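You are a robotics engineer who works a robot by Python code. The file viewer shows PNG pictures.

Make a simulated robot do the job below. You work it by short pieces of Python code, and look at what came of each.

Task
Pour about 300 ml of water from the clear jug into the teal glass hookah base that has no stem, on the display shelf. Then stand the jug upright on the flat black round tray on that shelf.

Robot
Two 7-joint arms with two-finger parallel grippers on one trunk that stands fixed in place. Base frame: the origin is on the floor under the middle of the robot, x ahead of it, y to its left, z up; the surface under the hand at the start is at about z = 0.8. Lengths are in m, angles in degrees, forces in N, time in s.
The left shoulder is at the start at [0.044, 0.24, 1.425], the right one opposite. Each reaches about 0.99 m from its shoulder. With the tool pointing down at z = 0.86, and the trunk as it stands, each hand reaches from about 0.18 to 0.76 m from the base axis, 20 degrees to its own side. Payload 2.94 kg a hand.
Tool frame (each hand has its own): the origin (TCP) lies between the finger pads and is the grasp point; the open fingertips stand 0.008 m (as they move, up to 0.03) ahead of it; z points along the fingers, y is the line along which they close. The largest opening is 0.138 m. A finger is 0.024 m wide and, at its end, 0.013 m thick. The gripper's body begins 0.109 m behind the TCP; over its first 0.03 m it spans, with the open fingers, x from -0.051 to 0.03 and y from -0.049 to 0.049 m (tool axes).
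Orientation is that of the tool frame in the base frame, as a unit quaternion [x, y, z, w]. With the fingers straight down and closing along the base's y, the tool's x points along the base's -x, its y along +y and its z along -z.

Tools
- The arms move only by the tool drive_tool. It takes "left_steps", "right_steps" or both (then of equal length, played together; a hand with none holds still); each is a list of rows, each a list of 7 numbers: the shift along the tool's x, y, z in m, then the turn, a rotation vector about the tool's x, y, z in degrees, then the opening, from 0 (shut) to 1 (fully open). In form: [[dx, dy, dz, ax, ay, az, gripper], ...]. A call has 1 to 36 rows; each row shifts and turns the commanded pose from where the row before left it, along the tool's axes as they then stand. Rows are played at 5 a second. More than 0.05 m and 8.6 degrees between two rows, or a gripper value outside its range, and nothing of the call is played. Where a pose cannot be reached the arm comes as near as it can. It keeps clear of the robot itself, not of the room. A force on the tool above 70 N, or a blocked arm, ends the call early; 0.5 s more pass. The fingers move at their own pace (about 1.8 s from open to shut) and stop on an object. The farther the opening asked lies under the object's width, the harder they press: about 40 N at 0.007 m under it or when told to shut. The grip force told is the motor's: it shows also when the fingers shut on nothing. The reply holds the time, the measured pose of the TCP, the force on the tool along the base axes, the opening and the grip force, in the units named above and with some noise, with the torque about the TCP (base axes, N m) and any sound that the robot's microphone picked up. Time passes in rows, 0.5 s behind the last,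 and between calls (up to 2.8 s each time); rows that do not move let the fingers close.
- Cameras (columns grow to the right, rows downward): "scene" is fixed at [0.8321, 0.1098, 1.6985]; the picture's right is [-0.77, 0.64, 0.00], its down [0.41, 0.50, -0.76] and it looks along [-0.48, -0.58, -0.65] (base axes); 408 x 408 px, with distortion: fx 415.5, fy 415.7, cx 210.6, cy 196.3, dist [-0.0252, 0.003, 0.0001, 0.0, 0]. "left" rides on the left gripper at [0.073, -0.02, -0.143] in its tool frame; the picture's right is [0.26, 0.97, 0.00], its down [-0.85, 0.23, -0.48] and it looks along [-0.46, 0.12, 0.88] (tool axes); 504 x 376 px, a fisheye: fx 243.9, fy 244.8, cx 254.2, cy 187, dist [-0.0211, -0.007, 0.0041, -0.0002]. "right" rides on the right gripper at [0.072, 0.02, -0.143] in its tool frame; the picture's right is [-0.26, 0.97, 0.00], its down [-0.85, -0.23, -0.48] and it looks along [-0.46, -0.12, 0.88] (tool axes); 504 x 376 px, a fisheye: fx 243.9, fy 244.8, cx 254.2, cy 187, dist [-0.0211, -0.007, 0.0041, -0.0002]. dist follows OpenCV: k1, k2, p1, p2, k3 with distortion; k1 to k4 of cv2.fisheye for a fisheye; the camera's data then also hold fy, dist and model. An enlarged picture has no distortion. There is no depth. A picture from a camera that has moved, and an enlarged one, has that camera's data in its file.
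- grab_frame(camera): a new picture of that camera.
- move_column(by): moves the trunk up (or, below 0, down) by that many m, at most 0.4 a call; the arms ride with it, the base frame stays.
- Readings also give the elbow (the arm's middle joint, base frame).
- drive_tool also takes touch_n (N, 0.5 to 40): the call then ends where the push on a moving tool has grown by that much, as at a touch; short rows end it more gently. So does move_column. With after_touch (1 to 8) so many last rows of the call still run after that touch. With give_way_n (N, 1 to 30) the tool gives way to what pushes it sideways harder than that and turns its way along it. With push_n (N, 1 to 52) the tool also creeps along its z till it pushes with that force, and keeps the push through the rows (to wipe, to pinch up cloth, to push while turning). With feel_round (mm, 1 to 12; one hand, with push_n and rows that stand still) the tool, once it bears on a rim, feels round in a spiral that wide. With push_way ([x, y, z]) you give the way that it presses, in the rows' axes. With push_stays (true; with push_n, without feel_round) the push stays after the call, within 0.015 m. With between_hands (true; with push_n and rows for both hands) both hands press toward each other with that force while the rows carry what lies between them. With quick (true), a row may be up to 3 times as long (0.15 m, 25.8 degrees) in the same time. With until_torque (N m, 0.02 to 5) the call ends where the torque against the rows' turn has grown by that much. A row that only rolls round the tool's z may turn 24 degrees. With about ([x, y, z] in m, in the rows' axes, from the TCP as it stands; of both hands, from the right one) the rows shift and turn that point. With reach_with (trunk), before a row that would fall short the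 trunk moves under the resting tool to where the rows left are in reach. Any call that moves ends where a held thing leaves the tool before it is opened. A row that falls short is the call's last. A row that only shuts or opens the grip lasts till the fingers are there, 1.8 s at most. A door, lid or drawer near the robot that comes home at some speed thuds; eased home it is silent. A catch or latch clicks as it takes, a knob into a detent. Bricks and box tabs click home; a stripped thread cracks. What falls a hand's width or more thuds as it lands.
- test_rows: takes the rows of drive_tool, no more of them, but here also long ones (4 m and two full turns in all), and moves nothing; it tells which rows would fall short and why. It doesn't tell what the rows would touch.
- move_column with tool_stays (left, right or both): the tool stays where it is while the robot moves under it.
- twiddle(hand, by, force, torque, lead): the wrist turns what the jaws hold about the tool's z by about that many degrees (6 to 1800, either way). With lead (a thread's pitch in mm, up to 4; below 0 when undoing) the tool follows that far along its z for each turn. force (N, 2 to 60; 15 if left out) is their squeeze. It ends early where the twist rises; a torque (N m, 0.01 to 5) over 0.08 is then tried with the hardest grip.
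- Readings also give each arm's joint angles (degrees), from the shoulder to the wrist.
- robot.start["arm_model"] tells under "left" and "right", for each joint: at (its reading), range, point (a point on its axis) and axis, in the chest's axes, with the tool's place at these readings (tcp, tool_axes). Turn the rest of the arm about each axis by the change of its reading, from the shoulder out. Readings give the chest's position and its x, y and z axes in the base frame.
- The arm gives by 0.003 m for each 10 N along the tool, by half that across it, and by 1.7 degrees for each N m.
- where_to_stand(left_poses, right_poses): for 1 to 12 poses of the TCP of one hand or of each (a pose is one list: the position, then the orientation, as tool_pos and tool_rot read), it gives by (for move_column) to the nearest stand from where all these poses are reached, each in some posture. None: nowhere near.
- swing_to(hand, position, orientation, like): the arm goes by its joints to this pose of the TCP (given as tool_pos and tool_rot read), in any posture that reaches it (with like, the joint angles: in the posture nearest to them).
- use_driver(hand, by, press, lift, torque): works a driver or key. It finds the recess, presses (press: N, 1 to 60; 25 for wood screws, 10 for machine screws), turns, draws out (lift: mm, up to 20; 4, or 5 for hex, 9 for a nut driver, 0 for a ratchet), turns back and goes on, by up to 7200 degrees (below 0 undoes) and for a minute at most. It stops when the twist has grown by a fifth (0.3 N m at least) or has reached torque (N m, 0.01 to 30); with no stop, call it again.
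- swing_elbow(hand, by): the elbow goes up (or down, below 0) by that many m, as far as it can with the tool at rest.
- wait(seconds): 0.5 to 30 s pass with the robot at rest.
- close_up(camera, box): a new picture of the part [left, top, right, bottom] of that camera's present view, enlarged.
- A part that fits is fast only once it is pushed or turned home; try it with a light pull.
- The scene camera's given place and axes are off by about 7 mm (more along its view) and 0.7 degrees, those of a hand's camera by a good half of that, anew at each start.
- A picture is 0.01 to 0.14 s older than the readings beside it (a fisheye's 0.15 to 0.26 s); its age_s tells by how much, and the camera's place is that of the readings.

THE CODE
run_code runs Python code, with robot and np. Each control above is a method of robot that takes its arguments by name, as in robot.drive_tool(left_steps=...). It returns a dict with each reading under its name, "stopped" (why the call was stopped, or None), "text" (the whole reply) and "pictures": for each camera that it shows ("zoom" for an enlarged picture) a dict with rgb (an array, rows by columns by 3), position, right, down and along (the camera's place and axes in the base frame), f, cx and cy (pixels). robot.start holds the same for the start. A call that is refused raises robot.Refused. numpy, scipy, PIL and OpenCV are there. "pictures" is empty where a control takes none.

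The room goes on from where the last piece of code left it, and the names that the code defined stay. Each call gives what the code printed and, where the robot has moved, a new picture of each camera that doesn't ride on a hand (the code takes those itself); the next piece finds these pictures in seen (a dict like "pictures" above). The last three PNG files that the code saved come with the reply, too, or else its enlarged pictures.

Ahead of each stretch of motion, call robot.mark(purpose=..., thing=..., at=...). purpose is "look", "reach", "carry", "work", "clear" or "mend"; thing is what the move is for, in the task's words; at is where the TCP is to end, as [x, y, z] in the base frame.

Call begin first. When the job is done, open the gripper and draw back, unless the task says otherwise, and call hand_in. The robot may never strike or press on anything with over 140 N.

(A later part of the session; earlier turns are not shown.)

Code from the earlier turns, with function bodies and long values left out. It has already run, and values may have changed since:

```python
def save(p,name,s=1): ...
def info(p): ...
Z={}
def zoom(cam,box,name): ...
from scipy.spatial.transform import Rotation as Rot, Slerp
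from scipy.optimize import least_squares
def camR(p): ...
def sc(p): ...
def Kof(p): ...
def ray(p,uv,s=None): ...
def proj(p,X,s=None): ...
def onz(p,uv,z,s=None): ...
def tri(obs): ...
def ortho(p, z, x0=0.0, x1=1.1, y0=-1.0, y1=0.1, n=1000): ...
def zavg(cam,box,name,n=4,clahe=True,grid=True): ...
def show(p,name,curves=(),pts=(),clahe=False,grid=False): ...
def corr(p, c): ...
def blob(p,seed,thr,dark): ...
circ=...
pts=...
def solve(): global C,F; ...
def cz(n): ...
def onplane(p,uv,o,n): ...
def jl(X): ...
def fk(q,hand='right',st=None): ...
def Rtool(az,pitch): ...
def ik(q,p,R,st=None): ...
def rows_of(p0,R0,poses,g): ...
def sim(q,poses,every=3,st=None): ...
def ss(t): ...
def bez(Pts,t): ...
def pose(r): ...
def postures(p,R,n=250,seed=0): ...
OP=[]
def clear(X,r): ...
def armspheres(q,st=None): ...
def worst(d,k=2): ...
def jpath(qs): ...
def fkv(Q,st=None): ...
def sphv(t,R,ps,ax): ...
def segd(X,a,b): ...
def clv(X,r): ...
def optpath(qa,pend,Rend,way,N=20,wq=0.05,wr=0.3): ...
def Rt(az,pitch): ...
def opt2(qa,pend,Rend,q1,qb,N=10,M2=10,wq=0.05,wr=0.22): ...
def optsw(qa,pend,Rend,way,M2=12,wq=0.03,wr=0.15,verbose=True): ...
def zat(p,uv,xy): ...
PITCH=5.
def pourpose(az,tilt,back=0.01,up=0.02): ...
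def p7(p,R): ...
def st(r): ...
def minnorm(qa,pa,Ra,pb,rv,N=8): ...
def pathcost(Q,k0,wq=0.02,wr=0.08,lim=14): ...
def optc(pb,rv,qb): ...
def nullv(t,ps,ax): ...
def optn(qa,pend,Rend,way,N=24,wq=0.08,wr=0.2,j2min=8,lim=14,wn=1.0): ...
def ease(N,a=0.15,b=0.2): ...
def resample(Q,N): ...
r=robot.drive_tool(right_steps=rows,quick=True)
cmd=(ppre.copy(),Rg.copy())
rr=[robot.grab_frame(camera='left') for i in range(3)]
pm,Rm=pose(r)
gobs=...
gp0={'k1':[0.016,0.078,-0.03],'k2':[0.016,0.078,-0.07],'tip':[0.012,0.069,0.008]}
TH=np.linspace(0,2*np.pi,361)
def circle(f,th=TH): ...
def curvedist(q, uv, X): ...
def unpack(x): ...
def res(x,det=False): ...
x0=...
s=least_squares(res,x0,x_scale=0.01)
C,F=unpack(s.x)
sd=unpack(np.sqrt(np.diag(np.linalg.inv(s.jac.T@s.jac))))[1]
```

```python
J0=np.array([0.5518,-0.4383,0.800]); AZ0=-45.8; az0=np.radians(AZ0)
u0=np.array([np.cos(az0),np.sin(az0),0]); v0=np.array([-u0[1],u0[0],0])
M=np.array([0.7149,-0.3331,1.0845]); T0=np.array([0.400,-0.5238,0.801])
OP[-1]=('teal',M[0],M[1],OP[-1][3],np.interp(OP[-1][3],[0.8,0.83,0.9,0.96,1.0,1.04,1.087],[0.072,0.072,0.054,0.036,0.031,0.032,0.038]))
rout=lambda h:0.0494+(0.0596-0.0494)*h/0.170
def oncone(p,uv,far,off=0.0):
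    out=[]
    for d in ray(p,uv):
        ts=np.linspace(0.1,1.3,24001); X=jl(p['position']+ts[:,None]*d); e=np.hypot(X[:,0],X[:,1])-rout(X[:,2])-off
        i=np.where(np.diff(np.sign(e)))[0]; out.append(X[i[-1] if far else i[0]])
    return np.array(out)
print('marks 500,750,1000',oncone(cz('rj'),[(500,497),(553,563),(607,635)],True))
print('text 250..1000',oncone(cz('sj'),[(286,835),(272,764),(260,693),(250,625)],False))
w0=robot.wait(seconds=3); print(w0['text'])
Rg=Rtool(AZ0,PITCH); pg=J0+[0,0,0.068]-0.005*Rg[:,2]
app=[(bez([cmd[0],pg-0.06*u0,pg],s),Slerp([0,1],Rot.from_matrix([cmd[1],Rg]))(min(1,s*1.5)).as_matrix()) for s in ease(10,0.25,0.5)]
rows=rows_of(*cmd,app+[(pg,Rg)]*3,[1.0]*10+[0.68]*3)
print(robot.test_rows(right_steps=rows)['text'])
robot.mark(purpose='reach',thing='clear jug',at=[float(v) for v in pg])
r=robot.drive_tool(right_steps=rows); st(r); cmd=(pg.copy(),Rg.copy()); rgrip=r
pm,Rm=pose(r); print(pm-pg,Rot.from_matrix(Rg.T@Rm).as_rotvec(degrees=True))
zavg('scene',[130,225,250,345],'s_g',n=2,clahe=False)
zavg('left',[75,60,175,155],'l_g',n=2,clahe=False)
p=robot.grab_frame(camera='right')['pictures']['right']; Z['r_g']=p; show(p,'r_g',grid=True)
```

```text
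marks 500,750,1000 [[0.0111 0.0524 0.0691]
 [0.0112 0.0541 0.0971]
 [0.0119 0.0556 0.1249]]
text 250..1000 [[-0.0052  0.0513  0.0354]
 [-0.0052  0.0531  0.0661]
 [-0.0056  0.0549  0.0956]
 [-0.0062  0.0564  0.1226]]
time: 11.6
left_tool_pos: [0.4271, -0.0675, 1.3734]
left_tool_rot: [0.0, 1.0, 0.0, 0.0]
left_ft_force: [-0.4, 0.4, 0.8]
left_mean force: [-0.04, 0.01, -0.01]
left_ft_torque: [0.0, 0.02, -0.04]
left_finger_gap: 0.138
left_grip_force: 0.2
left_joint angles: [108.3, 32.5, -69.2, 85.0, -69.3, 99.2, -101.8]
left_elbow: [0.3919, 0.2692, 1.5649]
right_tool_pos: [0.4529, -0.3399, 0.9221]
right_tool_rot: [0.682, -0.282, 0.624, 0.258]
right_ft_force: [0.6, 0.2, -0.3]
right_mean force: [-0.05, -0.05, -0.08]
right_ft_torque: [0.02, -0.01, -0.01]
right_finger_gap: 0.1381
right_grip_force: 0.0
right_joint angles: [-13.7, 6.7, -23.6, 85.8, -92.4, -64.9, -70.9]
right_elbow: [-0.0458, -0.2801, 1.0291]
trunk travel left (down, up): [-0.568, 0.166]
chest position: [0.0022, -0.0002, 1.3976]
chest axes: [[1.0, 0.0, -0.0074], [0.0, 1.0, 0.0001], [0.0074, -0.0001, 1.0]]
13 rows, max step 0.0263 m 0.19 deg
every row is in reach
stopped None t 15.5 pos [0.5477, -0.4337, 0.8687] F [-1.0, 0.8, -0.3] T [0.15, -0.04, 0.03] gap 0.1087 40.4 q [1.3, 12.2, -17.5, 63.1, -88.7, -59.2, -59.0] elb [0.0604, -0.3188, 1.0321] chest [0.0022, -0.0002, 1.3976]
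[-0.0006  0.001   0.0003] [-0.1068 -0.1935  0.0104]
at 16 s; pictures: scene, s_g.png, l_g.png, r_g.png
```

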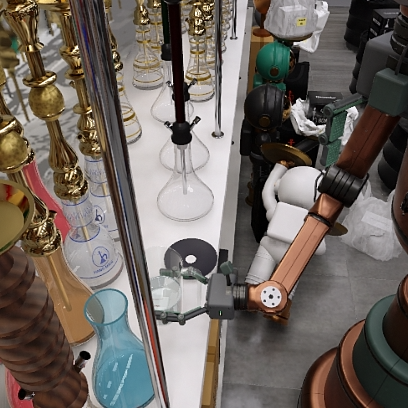

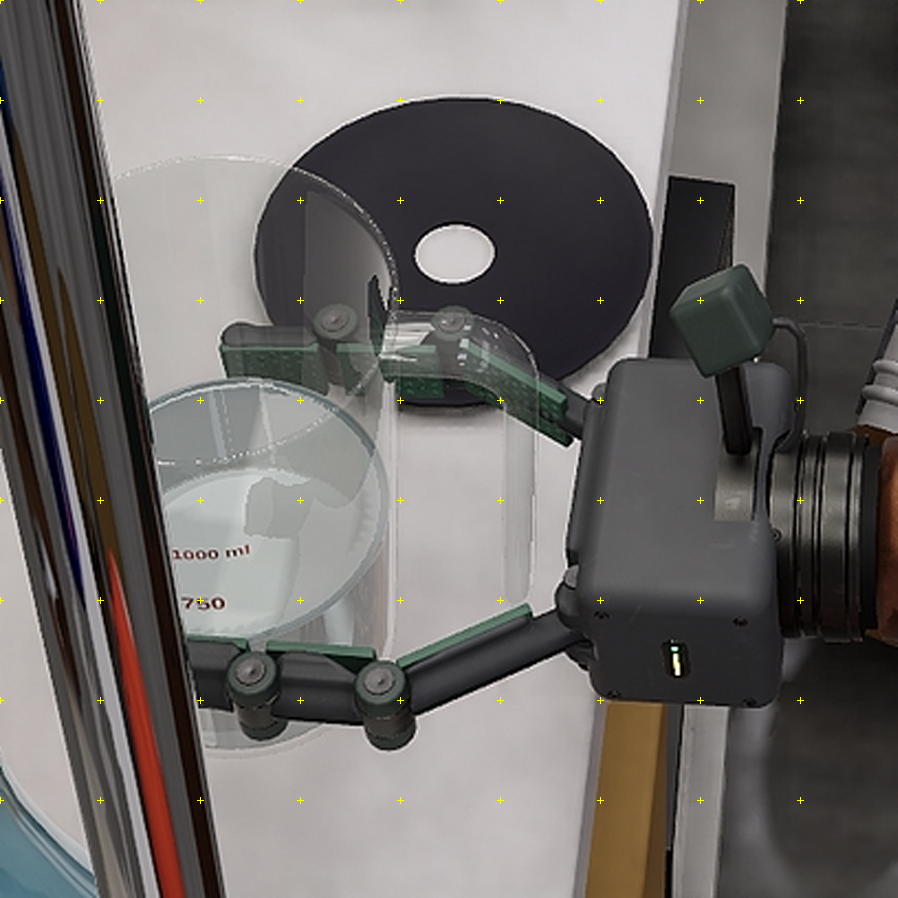

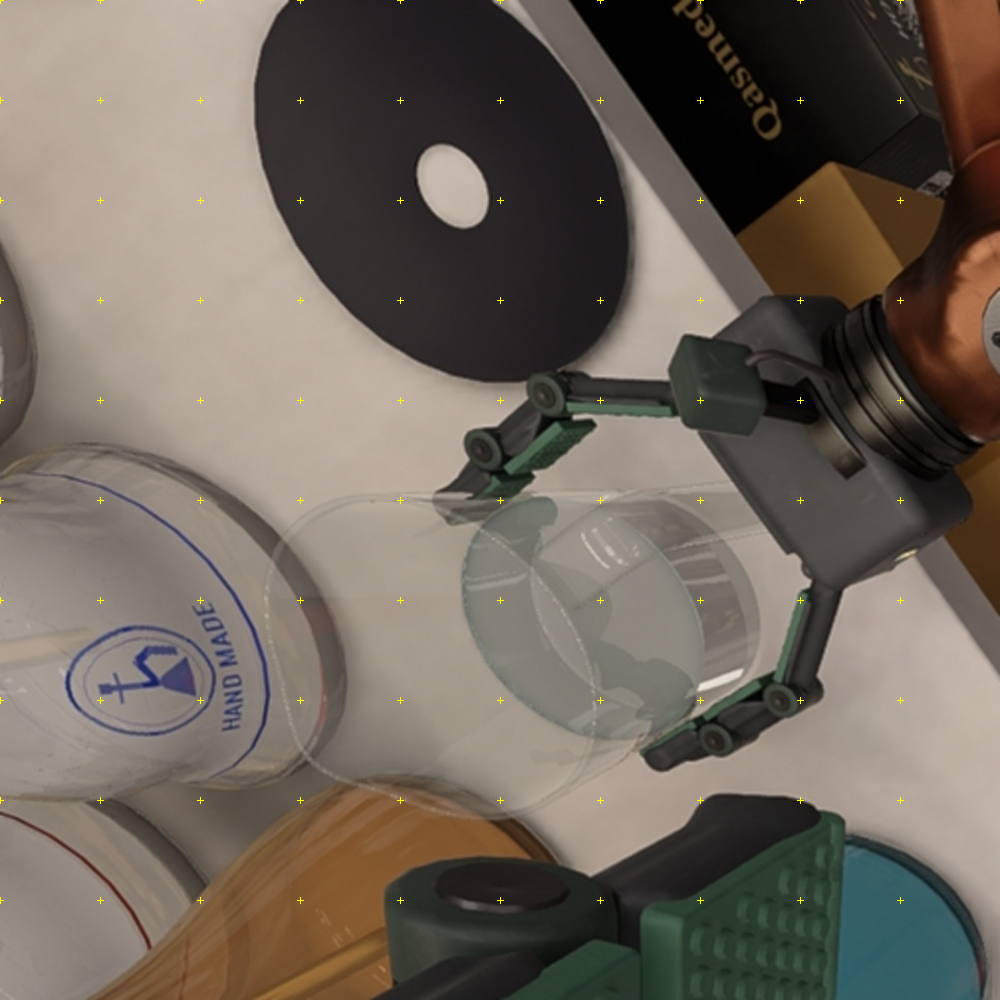

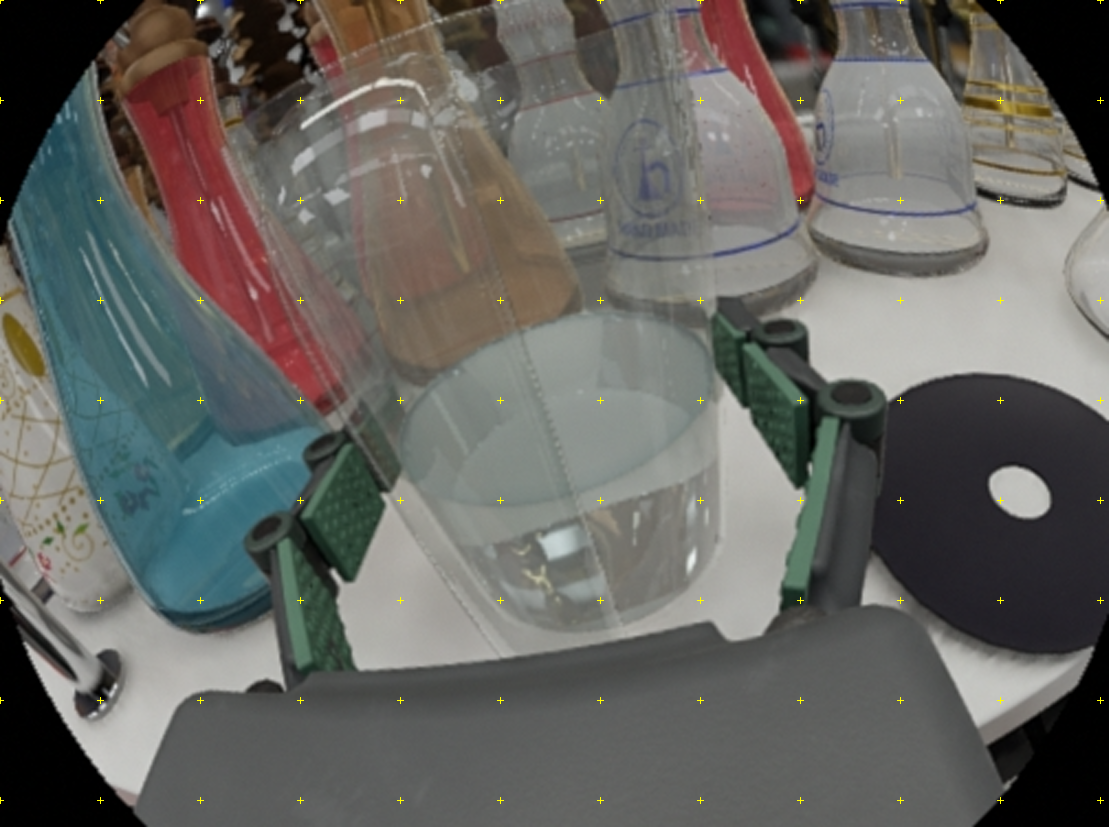

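```python
rin=lambda h:0.0515+0.06*(h-0.068)
def spout(ph,h): return 0.012*np.clip((h-0.125)/0.045,0,1)**1.5*np.exp(-(np.degrees(ph)/22)**2)
g=np.arange(-0.06,0.075,0.0015); hh=np.arange(0.004,0.170,0.001)+0.0001
GX,GY,GH=np.meshgrid(g,g[g<0.06],hh,indexing='ij'); rs=np.random.RandomState(0)
GX=GX+rs.uniform(-.00075,.00075,GX.shape); GY=GY+rs.uniform(-.00075,.00075,GX.shape)
m=np.hypot(GX,GY)<rin(GH)+spout(np.arctan2(GY,GX),GH); VP=np.c_[GX[m],GY[m],GH[m]]; dv=0.0015**2*0.001*1e6
def cap(tilt,lipr=0.0697,head=0):
    a=np.radians(tilt); n=np.array([-np.sin(a),0,np.cos(a)]); k=VP@n<np.array([lipr,0,0.1695])@n+head
    return k.sum()*dv,VP[k].mean(0) if k.any() else 0
print('now',(VP[:,2]<0.068).sum()*dv)
for t_ in range(48,82,2): print(t_,round(cap(t_)[0]),round(cap(t_,0.0577)[0]),round(cap(t_,head=0.003)[0]),cap(t_)[1])
```

```text
now 494.0302500000001
48 724 849 766 [ 0.0098 -0.      0.0562]
50 677 809 720 [ 0.011  -0.      0.0545]
52 626 766 670 [ 0.0124 -0.      0.0527]
54 572 721 617 [ 0.0141 -0.      0.0512]
56 513 670 560 [ 0.0164 -0.      0.0499]
58 454 616 500 [ 0.0188 -0.      0.0488]
60 395 560 440 [ 0.0213 -0.      0.0477]
62 339 502 382 [ 0.0239 -0.      0.0465]
64 285 446 327 [ 0.0265 -0.      0.0453]
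66 235 391 274 [ 0.029 -0.     0.044]
68 188 337 224 [ 0.0315 -0.      0.0426]
70 145 287 177 [ 0.034  -0.      0.0409]
72 107 239 135 [ 0.0365 -0.      0.039 ]
74 73 193 97 [ 0.0389 -0.      0.0366]
76 44 151 63 [ 0.0413 -0.      0.0334]
78 21 112 36 [ 0.0435 -0.      0.0286]
80 6 78 15 [ 0.0457 -0.0001  0.0215]
at 16 s; pictures: none, as the robot has not moved
```

```python
RJ0=np.array([u0,v0,[0,0,1]]).T
RTJ=Rg.T@RJ0; pTJ=Rg.T@(J0-pg)   # jug frame in the commanded tool frame
LIP=np.array([0.0705,0,0.1695]); lipT=pTJ+RTJ@LIP
ph,h_=np.meshgrid(np.radians(np.arange(-180,180,6)),np.linspace(0,0.17,35)); rr_=rout(h_)+spout(ph,h_)
JS=np.c_[(rr_*np.cos(ph)).ravel(),(rr_*np.sin(ph)).ravel(),h_.ravel()]
def jw(p,R,X): return p+(pTJ+np.atleast_2d(X)@RTJ.T)@R.T
AZP=-15.
def lipup(t): return float(np.interp(t,[45,57,70],[0.034,0.020,0.016]))
def pp(t): return pourpose(AZP,t,0.012,lipup(t))
for t_ in (45,50,57,62,68,74): 
    p,R=pp(t_); print(t_,p,worst(clear(jw(p,R,JS),0),3))
pe,Re=pp(45)
N=28; carry=[]
for s in ease(N,0.25,0.35):
    p=bez([pg,pg+[0,0,0.12],pe+[-0.04,-0.02,0.0],pe],s)
    carry.append((p,Rtool(AZ0+(AZP-AZ0)*ss((s-0.08)/0.8),PITCH+45*np.clip((s-0.2)/0.8,0,1)**1.5)))
rows=rows_of(*cmd,carry,0.68); q=np.array(r['right_joint angles'])
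for p,R in carry[1::2]:
    q=ik(q,p,R); print(p,q.round(0),worst(clear(jw(p,R,JS),0),2),worst(clear(*armspheres(q)),1))
pT=pg+T0-J0
print(robot.test_rows(right_steps=rows_of(*cmd,carry+[pp(60),pp(76),pp(45),(pe+[-0.1,-0.08,-0.1],Rtool(-30,5)),(pT+[0,0,0.05],Rg),(pT,Rg),(pT-0.13*u0+[0,0,0.04],Rg)],0.68))['text'])
```

```text
45 [ 0.5827 -0.2977  1.1004] [('teal', 0.017), ('pole', 0.057), ('wood', 0.073)]
50 [ 0.5817 -0.2974  1.1055] [('teal', 0.015), ('pole', 0.057), ('wood', 0.072)]
57 [ 0.5817 -0.2974  1.1128] [('teal', 0.011), ('pole', 0.057), ('wood', 0.069)]
62 [ 0.5829 -0.2977  1.1222] [('teal', 0.012), ('pole', 0.057), ('wood', 0.067)]
68 [ 0.5855 -0.2984  1.1332] [('teal', 0.013), ('pole', 0.057), ('wood', 0.064)]
74 [ 0.5894 -0.2995  1.1452] [('teal', 0.013), ('pole', 0.058), ('wood', 0.06)]
28 rows, max step 0.0182 m 4.05 deg
[ 0.5483 -0.4347  0.8737] [  1.  12. -17.  64. -88. -59. -60.] [('shelf', 0.005), ('teal', 0.071)] [('shelf', 0.038)]
[ 0.5483 -0.4336  0.8893] [  0.  12. -17.  68. -87. -58. -63.] [('shelf', 0.021), ('teal', 0.072)] [('teal', 0.046)]
[ 0.5482 -0.4292  0.915 ] [ -1.  12. -16.  74. -86. -58. -68.] [('shelf', 0.047), ('teal', 0.072)] [('teal', 0.051)]
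[ 0.5481 -0.4188  0.9486] [ -3.  12. -16.  82. -83. -56. -76.] [('teal', 0.075), ('shelf', 0.08)] [('teal', 0.06)]
[ 0.5483 -0.4039  0.9814] [ -6.  12. -15.  91. -76. -52. -87.] [('teal', 0.077), ('orange', 0.078)] [('teal', 0.069)]
[ 0.5493 -0.3862  1.0115] [  -7.   11.  -15.  101.  -64.  -49. -102.] [('teal', 0.068), ('orange', 0.082)] [('teal', 0.077)]
[ 0.5514 -0.3669  1.0384] [  -7.   12.  -16.  111.  -49.  -52. -119.] [('teal', 0.058), ('orange', 0.088)] [('teal', 0.085)]
[ 0.5548 -0.3475  1.0613] [  -4.   14.  -18.  119.  -34.  -60. -131.] [('teal', 0.049), ('orange', 0.097)] [('teal', 0.093)]
[ 0.5599 -0.3292  1.0795] [   1.   16.  -18.  124.  -22.  -72. -139.] [('teal', 0.042), ('pole', 0.103)] [('teal', 0.1)]
[ 0.5663 -0.3148  1.0916] [   6.   17.  -17.  126.  -14.  -83. -143.] [('teal', 0.036), ('pole', 0.083)] [('pole', 0.092)]
[ 0.5726 -0.3057  1.0975] [  12.   16.  -16.  125.   -9.  -92. -145.] [('teal', 0.029), ('pole', 0.07)] [('pole', 0.083)]
[ 0.578  -0.3007  1.0998] [  15.   16.  -15.  124.   -5.  -97. -146.] [('teal', 0.023), ('pole', 0.062)] [('pole', 0.077)]
[ 0.5815 -0.2983  1.1004] [  17.   15.  -14.  123.   -4. -101. -146.] [('teal', 0.018), ('pole', 0.058)] [('pole', 0.073)]
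[ 0.5827 -0.2977  1.1004] [  18.   15.  -13.  122.   -3. -101. -146.] [('teal', 0.017), ('pole', 0.057)] [('pole', 0.071)]
35 rows, max step 0.1852 m 47.31 deg
every row is in reach
at 16 s; pictures: scene
```

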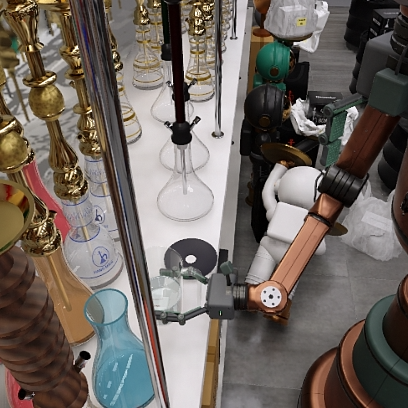

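```python
def mkcarry(azp,y0,y1,t0,N=28):
    pe,Re=pourpose(azp,45,0.012,lipup(45)); out=[]
    for s in ease(N,0.25,0.35):
        p=bez([pg,pg+[0,0,0.12],pe+[-0.04,-0.02,0.0],pe],s)
        out.append((p,Rtool(AZ0+(azp-AZ0)*ss((s-y0)/(y1-y0)),PITCH+45*np.clip((s-t0)/(1-t0),0,1)**1.5)))
    return out
for azp,y0,y1,t0 in [(-15,.08,.88,.2),(-15,.5,1,.2),(-15,.05,.4,.4),(0,.08,.88,.2),(0,.05,.5,.4),(15,.05,.6,.4),(-25,.08,.88,.2)]:
    q=np.array(r['right_joint angles'])
    for p,R in mkcarry(azp,y0,y1,t0): q=ik(q,p,R)
    o=[q.round(0)]
    for t_ in range(46,73):
        q=ik(q,*pourpose(azp,t_,0.012,lipup(t_)))
        if t_ in (57,70): o.append(q.round(0))
    print(azp,y0,y1,t0,*o)
```

```text
-15 0.08 0.88 0.2 [  18.   17.  -15.  122.   -1. -101. -144.] [  27.   16.  -10.  118.    8. -116. -146.] [  37.   16.   -4.  109.   16. -129. -146.]
-15 0.5 1 0.2 [  19.    2.   -5.  120.  -12. -100. -160.] [  28.    3.   -0.  115.   -7. -116. -162.] [  39.    4.    5.  106.   -2. -129. -162.]
-15 0.05 0.4 0.4 [  20.   30.  -23.  124.    8. -100. -130.] [  27.   29.  -18.  121.   20. -112. -132.] [  36.   27.  -12.  112.   32. -124. -133.]
0 0.08 0.88 0.2 [  16.   53.  -24.  128.   28.  -80. -131.] [  26.   54.  -24.  124.   44.  -92. -132.] [  37.   53.  -24.  116.   59. -104. -133.]
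0 0.05 0.5 0.4 [  30.   73.  -47.  129.   31.  -66. -111.] [  39.   73.  -48.  126.   52.  -74. -118.] [  50.   70.  -47.  117.   71.  -85. -125.]
15 0.05 0.6 0.4 [  63.   91.  -92.  124.   33.  -31. -111.] [  77.   88.  -97.  123.   63.  -42. -130.] [  86.   82.  -95.  115.   86.  -57. -143.]
-25 0.08 0.88 0.2 [  21.    0.  -10.  115.  -21. -102. -149.] [  30.   -1.   -3.  111.  -15. -115. -152.] [  41.    0.    5.  102.   -8. -128. -153.]
at 16 s; pictures: none, as the robot has not moved
```

```python
AZP=-6.
carry=mkcarry(AZP,0.05,0.52,0.38,30)
q=np.array(r['right_joint angles'])
for i,(p,R) in enumerate(carry+[pp(t_) for t_ in range(48,76,3)]):
    q=ik(q,p,R)
    if i%3==2: print(p,q.round(0),fk(q)[2][3].round(2),worst(clear(jw(p,R,JS),0),2),worst(clear(*armspheres(q)),2))
pe,Re=pp(45)
rows=rows_of(*cmd,carry,0.68)
print(robot.test_rows(right_steps=rows_of(*cmd,carry+[pp(60),pp(76)],0.68))['text'])
```

```text
[ 0.5483 -0.4345  0.8787] [  1.  12. -17.  65. -88. -59. -61.] [ 0.05 -0.32  1.03] [('shelf', 0.01), ('teal', 0.071)] [('shelf', 0.043), ('teal', 0.044)]
[ 0.548  -0.4312  0.9091] [ -2.  13. -17.  73. -86. -56. -67.] [ 0.04 -0.33  1.03] [('shelf', 0.041), ('teal', 0.072)] [('teal', 0.052), ('shelf', 0.073)]
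[ 0.5475 -0.4194  0.9555] [ -8.  21. -18.  87. -82. -45. -71.] [-0.   -0.37  1.04] [('teal', 0.077), ('orange', 0.079)] [('teal', 0.073), ('shelf', 0.118)]
[ 0.5475 -0.4007  0.9999] [-12.  33. -18.  97. -79. -31. -69.] [-0.03 -0.44  1.08] [('teal', 0.079), ('orange', 0.091)] [('teal', 0.103), ('hand1', 0.141)]
[ 0.5492 -0.3785  1.0384] [-11.  41. -23. 108. -54. -31. -88.] [-0.02 -0.48  1.11] [('teal', 0.066), ('orange', 0.102)] [('teal', 0.113), ('orange', 0.132)]
[ 0.5536 -0.3559  1.0691] [  -4.   51.  -31.  121.  -28.  -49. -102.] [ 0.02 -0.53  1.15] [('teal', 0.055), ('orange', 0.105)] [('teal', 0.111), ('pole', 0.132)]
[ 0.5614 -0.3364  1.0897] [   7.   56.  -35.  129.   -6.  -65. -110.] [ 0.08 -0.55  1.18] [('teal', 0.043), ('pole', 0.099)] [('teal', 0.11), ('pole', 0.116)]
[ 0.57   -0.3251  1.0982] [  16.   58.  -36.  130.   12.  -75. -114.] [ 0.13 -0.55  1.2 ] [('teal', 0.031), ('pole', 0.08)] [('pole', 0.103), ('teal', 0.109)]
[ 0.5764 -0.3201  1.1003] [  21.   58.  -35.  129.   22.  -80. -116.] [ 0.16 -0.55  1.21] [('teal', 0.021), ('pole', 0.07)] [('pole', 0.095), ('redstem', 0.104)]
[ 0.5788 -0.3188  1.1004] [  23.   58.  -35.  129.   25.  -82. -116.] [ 0.17 -0.55  1.22] [('teal', 0.017), ('pole', 0.068)] [('pole', 0.093), ('redstem', 0.103)]
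[ 0.5775 -0.3187  1.1097] [  29.   58.  -34.  127.   39.  -89. -118.] [ 0.2  -0.54  1.24] [('teal', 0.013), ('pole', 0.066)] [('pole', 0.094), ('redstem', 0.106)]
[ 0.5793 -0.3189  1.124 ] [  36.   58.  -32.  122.   52.  -95. -121.] [ 0.23 -0.53  1.25] [('teal', 0.012), ('pole', 0.064)] [('pole', 0.092), ('redstem', 0.104)]
[ 0.5842 -0.3194  1.1411] [  43.   56.  -31.  115.   63. -102. -123.] [ 0.26 -0.52  1.27] [('teal', 0.013), ('pole', 0.063)] [('pole', 0.088), ('orange', 0.096)]
30 rows, max step 0.0167 m 6.01 deg
32 rows, max step 0.0321 m 16.00 deg
every row is in reach
at 16 s; pictures: scene
```

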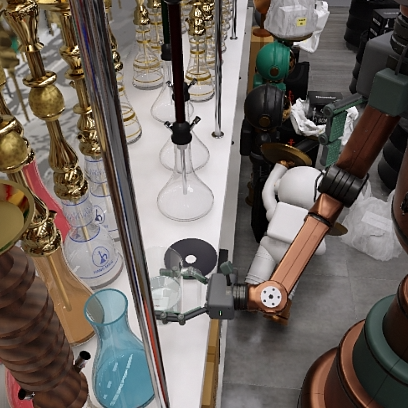

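```python
carry=mkcarry(AZP,0.05,0.52,0.38,33)
rows=rows_of(*cmd,carry,0.68)
robot.mark(purpose='carry',thing='clear jug',at=[float(v) for v in pe])
r=robot.drive_tool(right_steps=rows); st(r); cmd=carry[-1]
w1=robot.wait(seconds=3); st(w1); print('mean',w1['right_mean force'])
pm,Rm=pose(w1); print(pm-cmd[0],Rot.from_matrix(cmd[1].T@Rm).as_rotvec(degrees=True))
# jug frame in the measured tool frame
pm0,Rm0=pose(rgrip); RTJm=Rm0.T@RJ0; pTJm=Rm0.T@(J0-pm0)
def jm(r,X): p,R=pose(r); return p+(pTJm+np.atleast_2d(X)@RTJm.T)@R.T
a_=np.radians(np.arange(-180,181,4)); rr_=0.0588+spout(a_,0.17)
RIM=np.c_[rr_*np.cos(a_),rr_*np.sin(a_),np.full(len(a_),0.170)]; BOT=np.c_[0.0494*np.cos(a_),0.0494*np.sin(a_),np.full(len(a_),0.003)]
def look(r,tag):
    for cam,box in (('scene',[75,215,225,365]),('left',[60,115,190,245]),('right',None)):
        n=cam[0]+'_'+tag
        if box: zavg(cam,box,n,n=2,clahe=False)
        else: Z[n]=robot.grab_frame(camera=cam)['pictures'][cam]
        show(cz(n),n,curves=[jm(r,RIM),jm(r,BOT),circle(F['mouth'],a_)],grid=True)
look(w1,'45')
```

```text
33 rows, max step 0.0152 m 5.47 deg
stopped None t 22.7 pos [0.5764, -0.3182, 1.1005] F [-0.3, 0.4, -7.1] T [0.04, 0.0, 0.01] gap 0.1087 40.5 q [23.2, 58.5, -36.2, 129.1, 25.1, -81.6, -115.0] elb [0.1681, -0.5497, 1.2183] chest [0.0028, -0.0007, 1.3976]
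stopped None t 25.7 pos [0.5773, -0.3195, 1.1008] F [0.1, 0.3, -6.5] T [-0.02, -0.01, -0.01] gap 0.1087 39.9 q [23.3, 58.5, -36.2, 129.1, 25.2, -81.6, -115.0] elb [0.1703, -0.5494, 1.2172] chest [0.0028, -0.0007, 1.3976]
mean [-0.04, -0.14, -6.41]
[-0.0015 -0.0007  0.0004] [-0.0803  0.0609  0.1951]
at 26 s; pictures: scene, s_45.png, l_45.png, r_45.png
```

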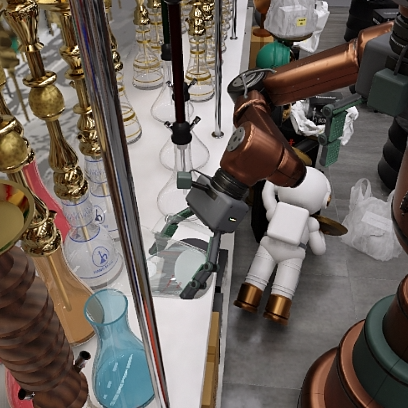

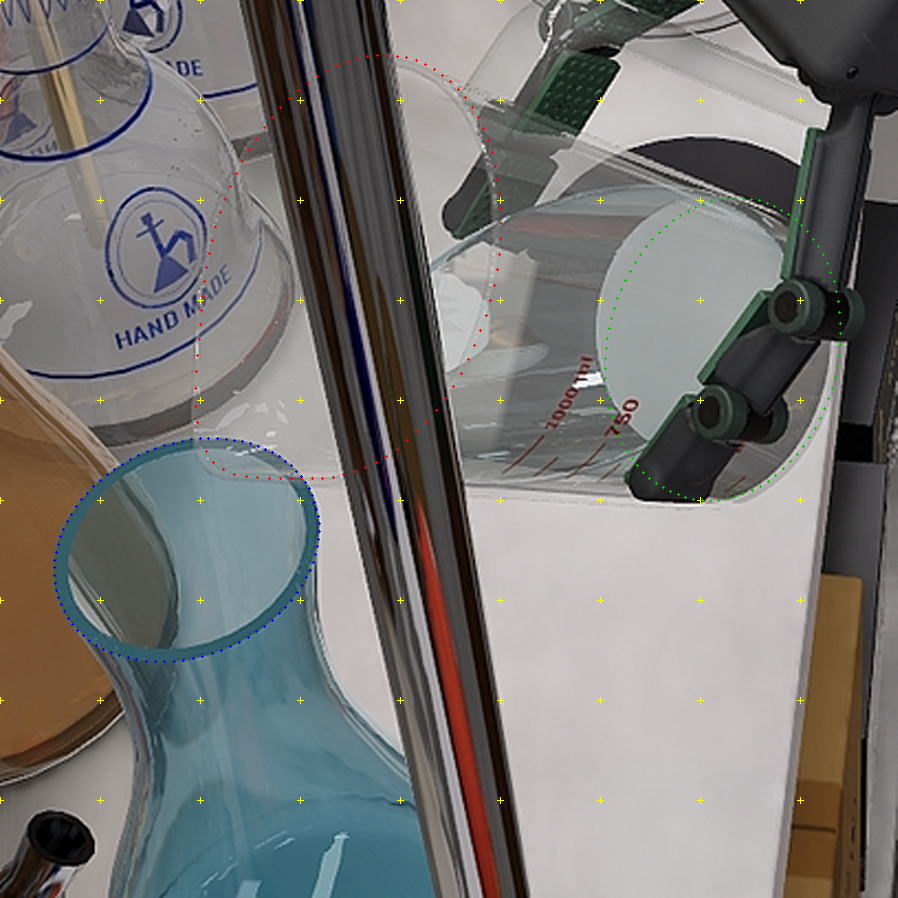

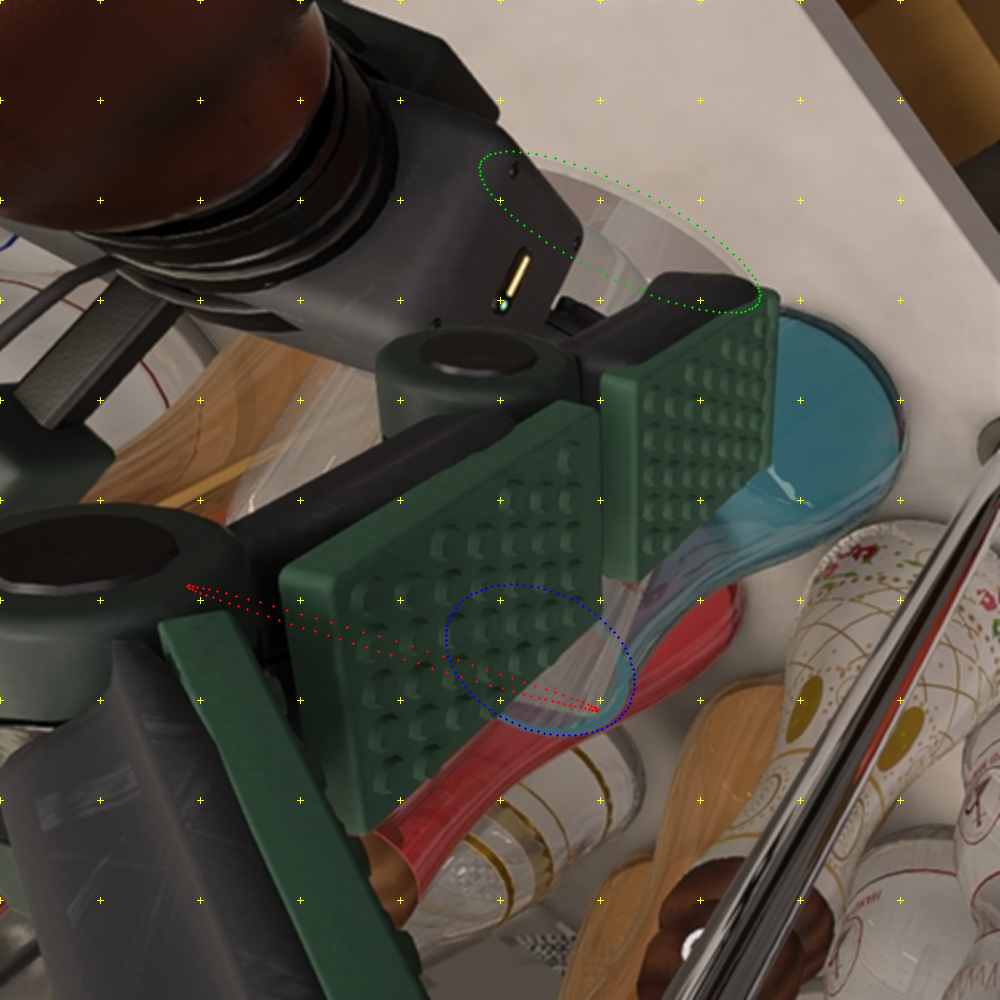

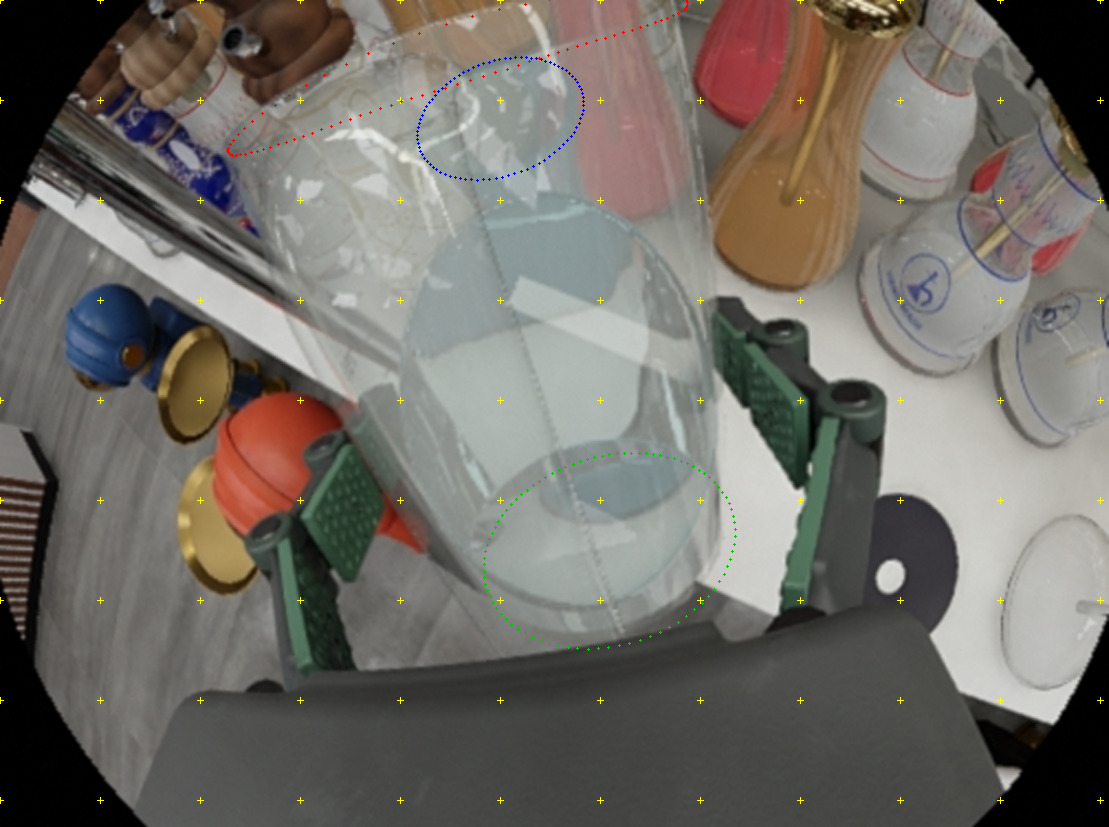

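```python
tilts=np.r_[45+np.cumsum([0.8,1.8,2.4,2.2,1.6,1.0,0.6]),np.linspace(55.4,63.5,29)[1:]]
seq=[pp(t_) for t_ in tilts]; rows=rows_of(*cmd,seq,0.68)
robot.mark(purpose='work',thing='water from the clear jug into the teal glass hookah base',at=[float(v) for v in seq[-1][0]])
r=robot.drive_tool(right_steps=rows); st(r); cmd=seq[-1]
zavg('scene',[70,255,170,355],'s_p1',n=1,clahe=False,grid=False)
zavg('right',[160,0,330,150],'r_p1',n=1,clahe=True,grid=False)
w=robot.wait(seconds=1.5); print(w['time'],w['right_mean force'])
w2=robot.wait(seconds=2.5); print(w2['time'],w2['right_mean force'])
zavg('scene',[60,228,240,408],'s_p1b',n=1,clahe=False,grid=False)
```

```text
35 rows, max step 0.0025 m 2.40 deg
stopped None t 32.9 pos [0.5779, -0.3181, 1.1258] F [-0.3, 1.3, -6.1] T [0.01, 0.03, 0.04] gap 0.1087 39.7 q [36.2, 58.2, -32.4, 122.4, 53.2, -95.8, -120.0] elb [0.2277, -0.5352, 1.258] chest [0.004, -0.0002, 1.397]
35.0 [-0.39, -0.05, -5.89]
37.5 [0.03, 0.03, -5.54]
at 38 s; pictures: scene, s_p1.png, r_p1.png, s_p1b.png
```

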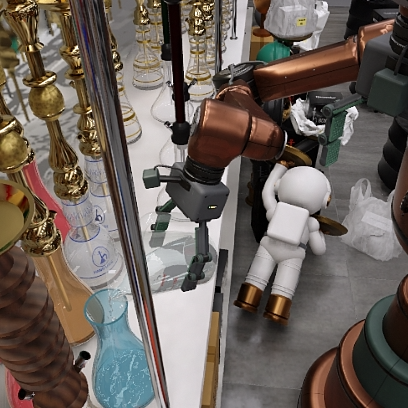

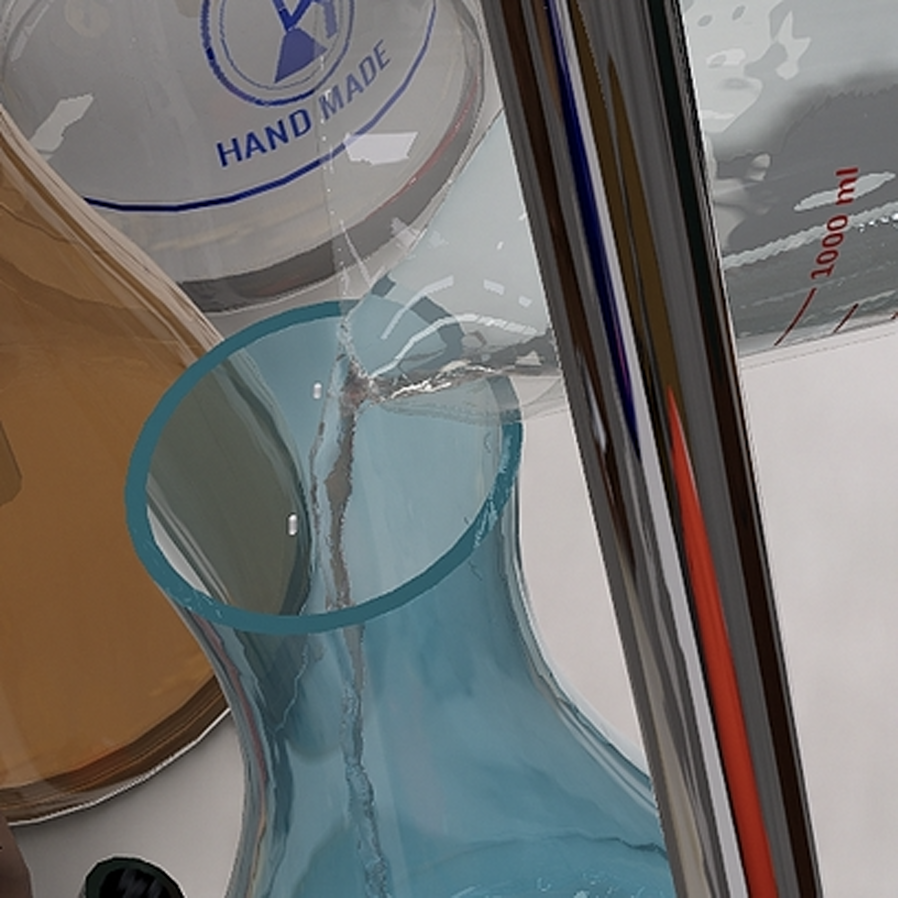

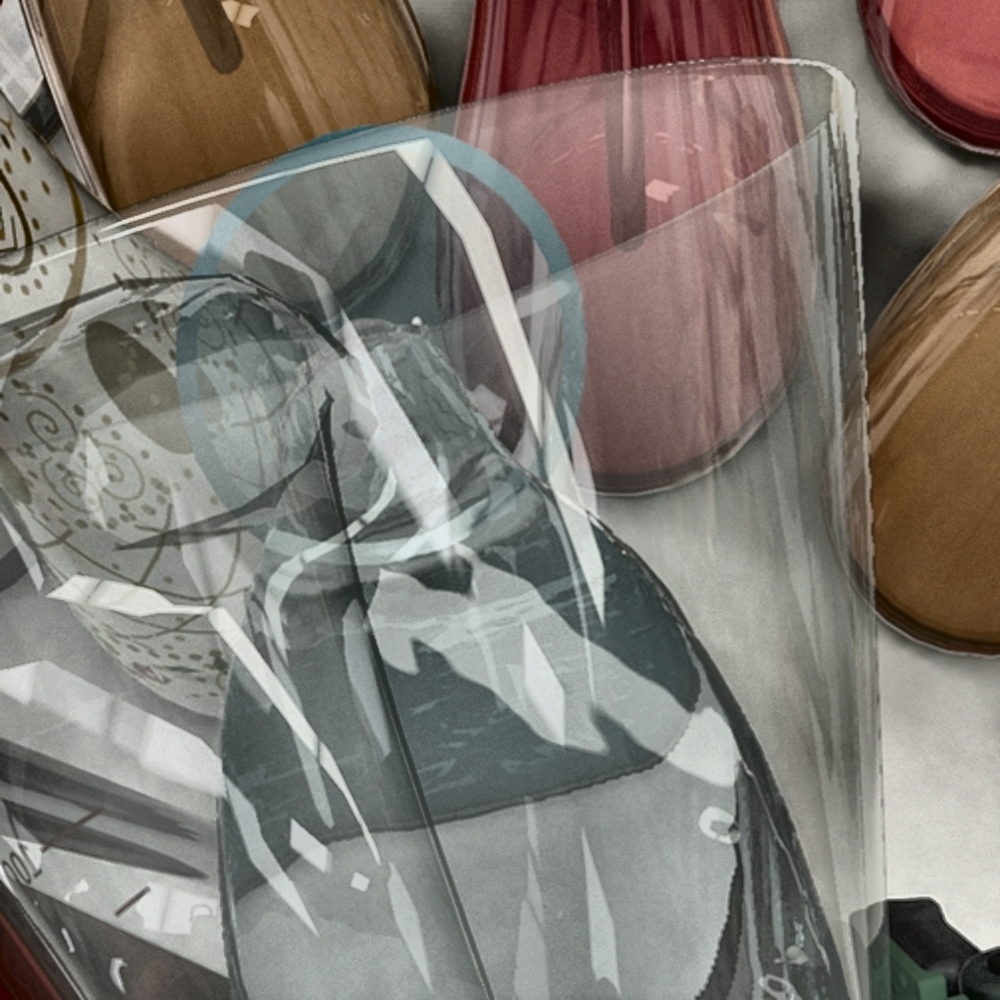

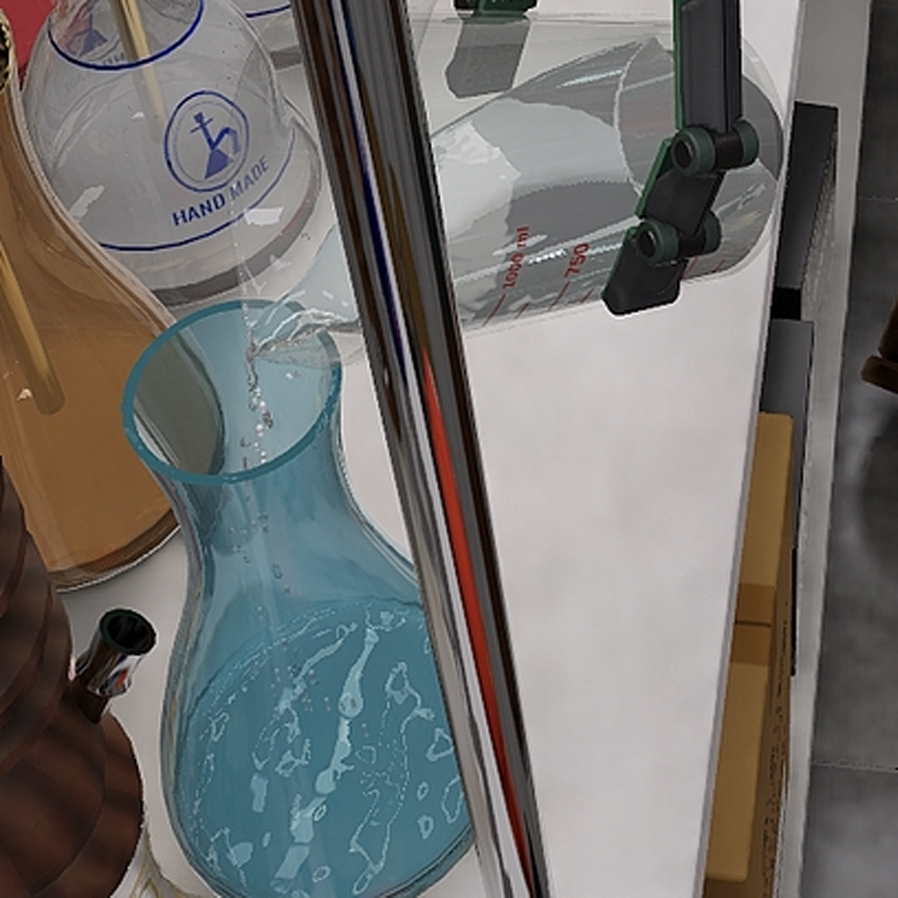

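```python
w3=robot.wait(seconds=1.5); print(w3['time'],w3['right_mean force'])
def waterline(r,V):
    p,R=pose(r); n=(R@RTJm)[2]; d=np.sort(VP@n)[int(V/dv)]
    a=np.radians(np.arange(-180,180,2.)); c=n[0]*np.cos(a)+n[1]*np.sin(a)
    h=(d-c*rin(0))/(n[2]+0.06*c); k=(h>0.004)&(h<0.17)
    X=np.c_[rin(h)*np.cos(a),rin(h)*np.sin(a),h][k]
    y=np.linspace(-0.048,0.048,30); x=(d-n[2]*0.004-n[1]*y)/n[0]; B=np.c_[x,y,np.full(30,0.004)]
    return jm(r,np.vstack([X,B[np.hypot(x,y)<rin(0.004)]]))
def tiltof(r): return np.degrees(np.arccos((pose(r)[1]@RTJm)[2,2]))
print(tiltof(w3))
zavg('scene',[135,215,230,310],'s_w1',n=2,clahe=False); show(cz('s_w1'),'s_w1',curves=[waterline(w3,V) for V in (350,400,450)],clahe=True)
zavg('right',[150,50,350,300],'r_w1',n=2,clahe=False); show(cz('r_w1'),'r_w1',curves=[waterline(w3,V) for V in (350,400,450)]+[jm(w3,BOT)],clahe=True)
```

```text
41.9 [0.01, -0.22, -5.29]
63.10399075818883
at 43 s; pictures: scene, s_w1.png, r_w1.png
```

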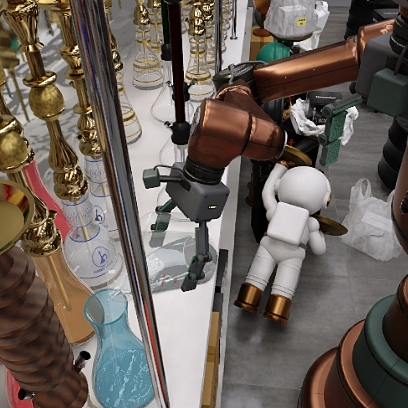

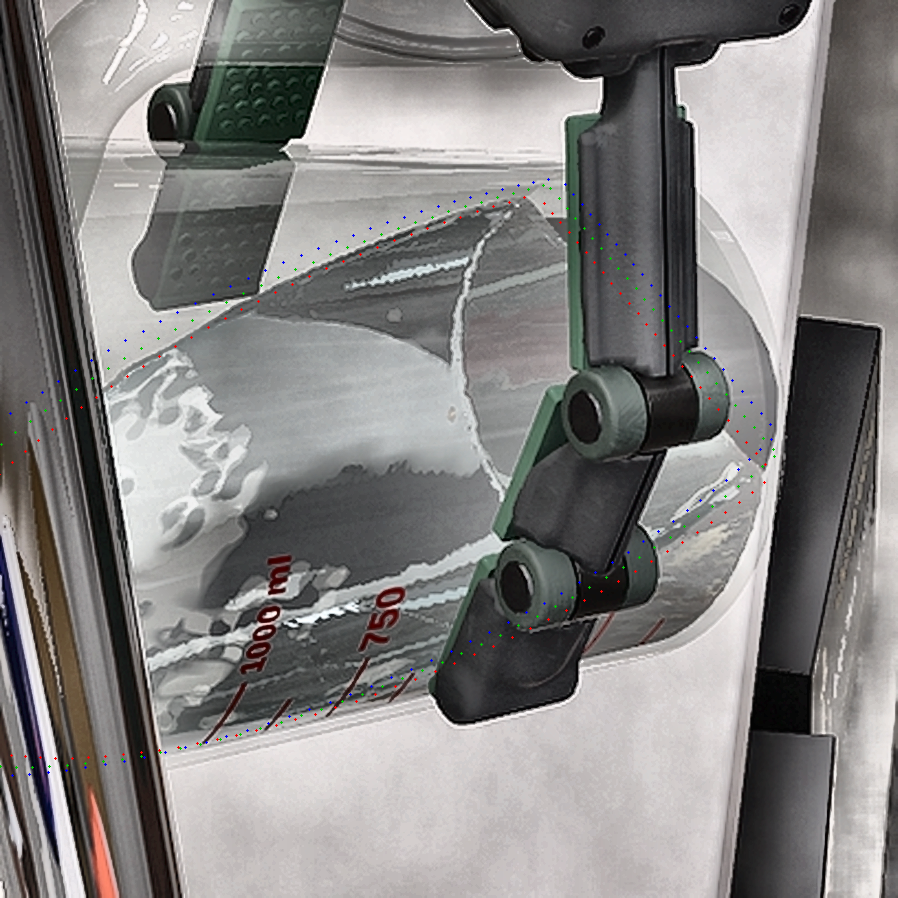

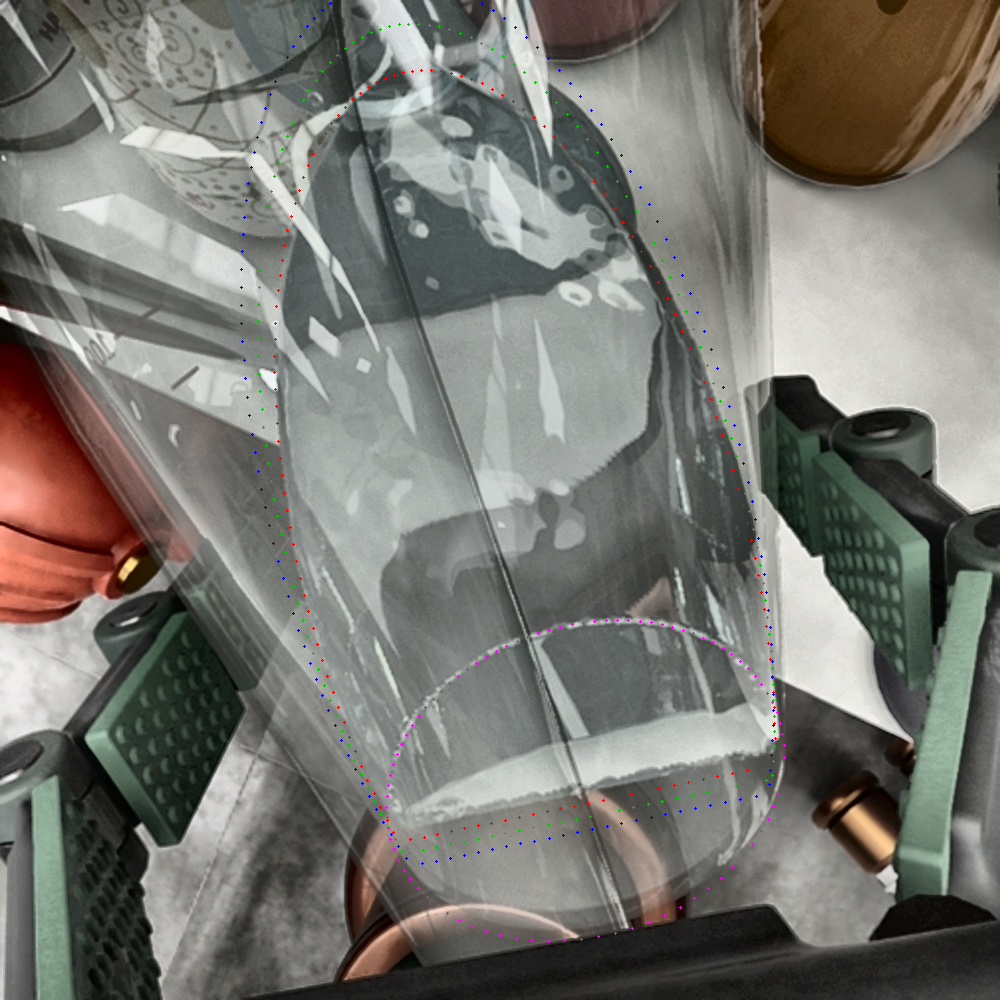

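```python
tilts=63.5+6.7*ease(20,0.15,0.2)
seq=[pp(t_) for t_ in tilts]; rows=rows_of(*cmd,seq,0.68)
robot.mark(purpose='work',thing='water from the clear jug into the teal glass hookah base',at=[float(v) for v in seq[-1][0]])
r=robot.drive_tool(right_steps=rows); st(r); cmd=seq[-1]
zavg('scene',[60,228,240,408],'s_p2',n=1,clahe=False,grid=False)
w=robot.wait(seconds=2.5); print(w['time'],w['right_mean force'])
w4=robot.wait(seconds=3.5); print(w4['time'],w4['right_mean force'],tiltof(w4))
zavg('scene',[135,205,230,300],'s_w2',n=2,clahe=False); show(cz('s_w2'),'s_w2',curves=[waterline(w4,V) for V in (160,200,240)],clahe=True)
zavg('right',[150,50,350,300],'r_w2',n=2,clahe=False); show(cz('r_w2'),'r_w2',curves=[waterline(w4,V) for V in (160,200,240)]+[jm(w4,BOT)],clahe=True)
```

```text
20 rows, max step 0.0008 m 0.41 deg
stopped None t 46.7 pos [0.5817, -0.3176, 1.1388] F [0.2, 0.2, -3.5] T [0.04, -0.03, -0.02] gap 0.1087 39.5 q [41.4, 57.2, -32.0, 117.2, 61.5, -100.9, -121.7] elb [0.2537, -0.5251, 1.2718] chest [0.0039, 0.0001, 1.397]
49.6 [-0.11, 0.07, -4.23]
53.1 [-0.09, -0.09, -3.96] 69.95124626204704
at 54 s; pictures: scene, s_p2.png, s_w2.png, r_w2.png
```

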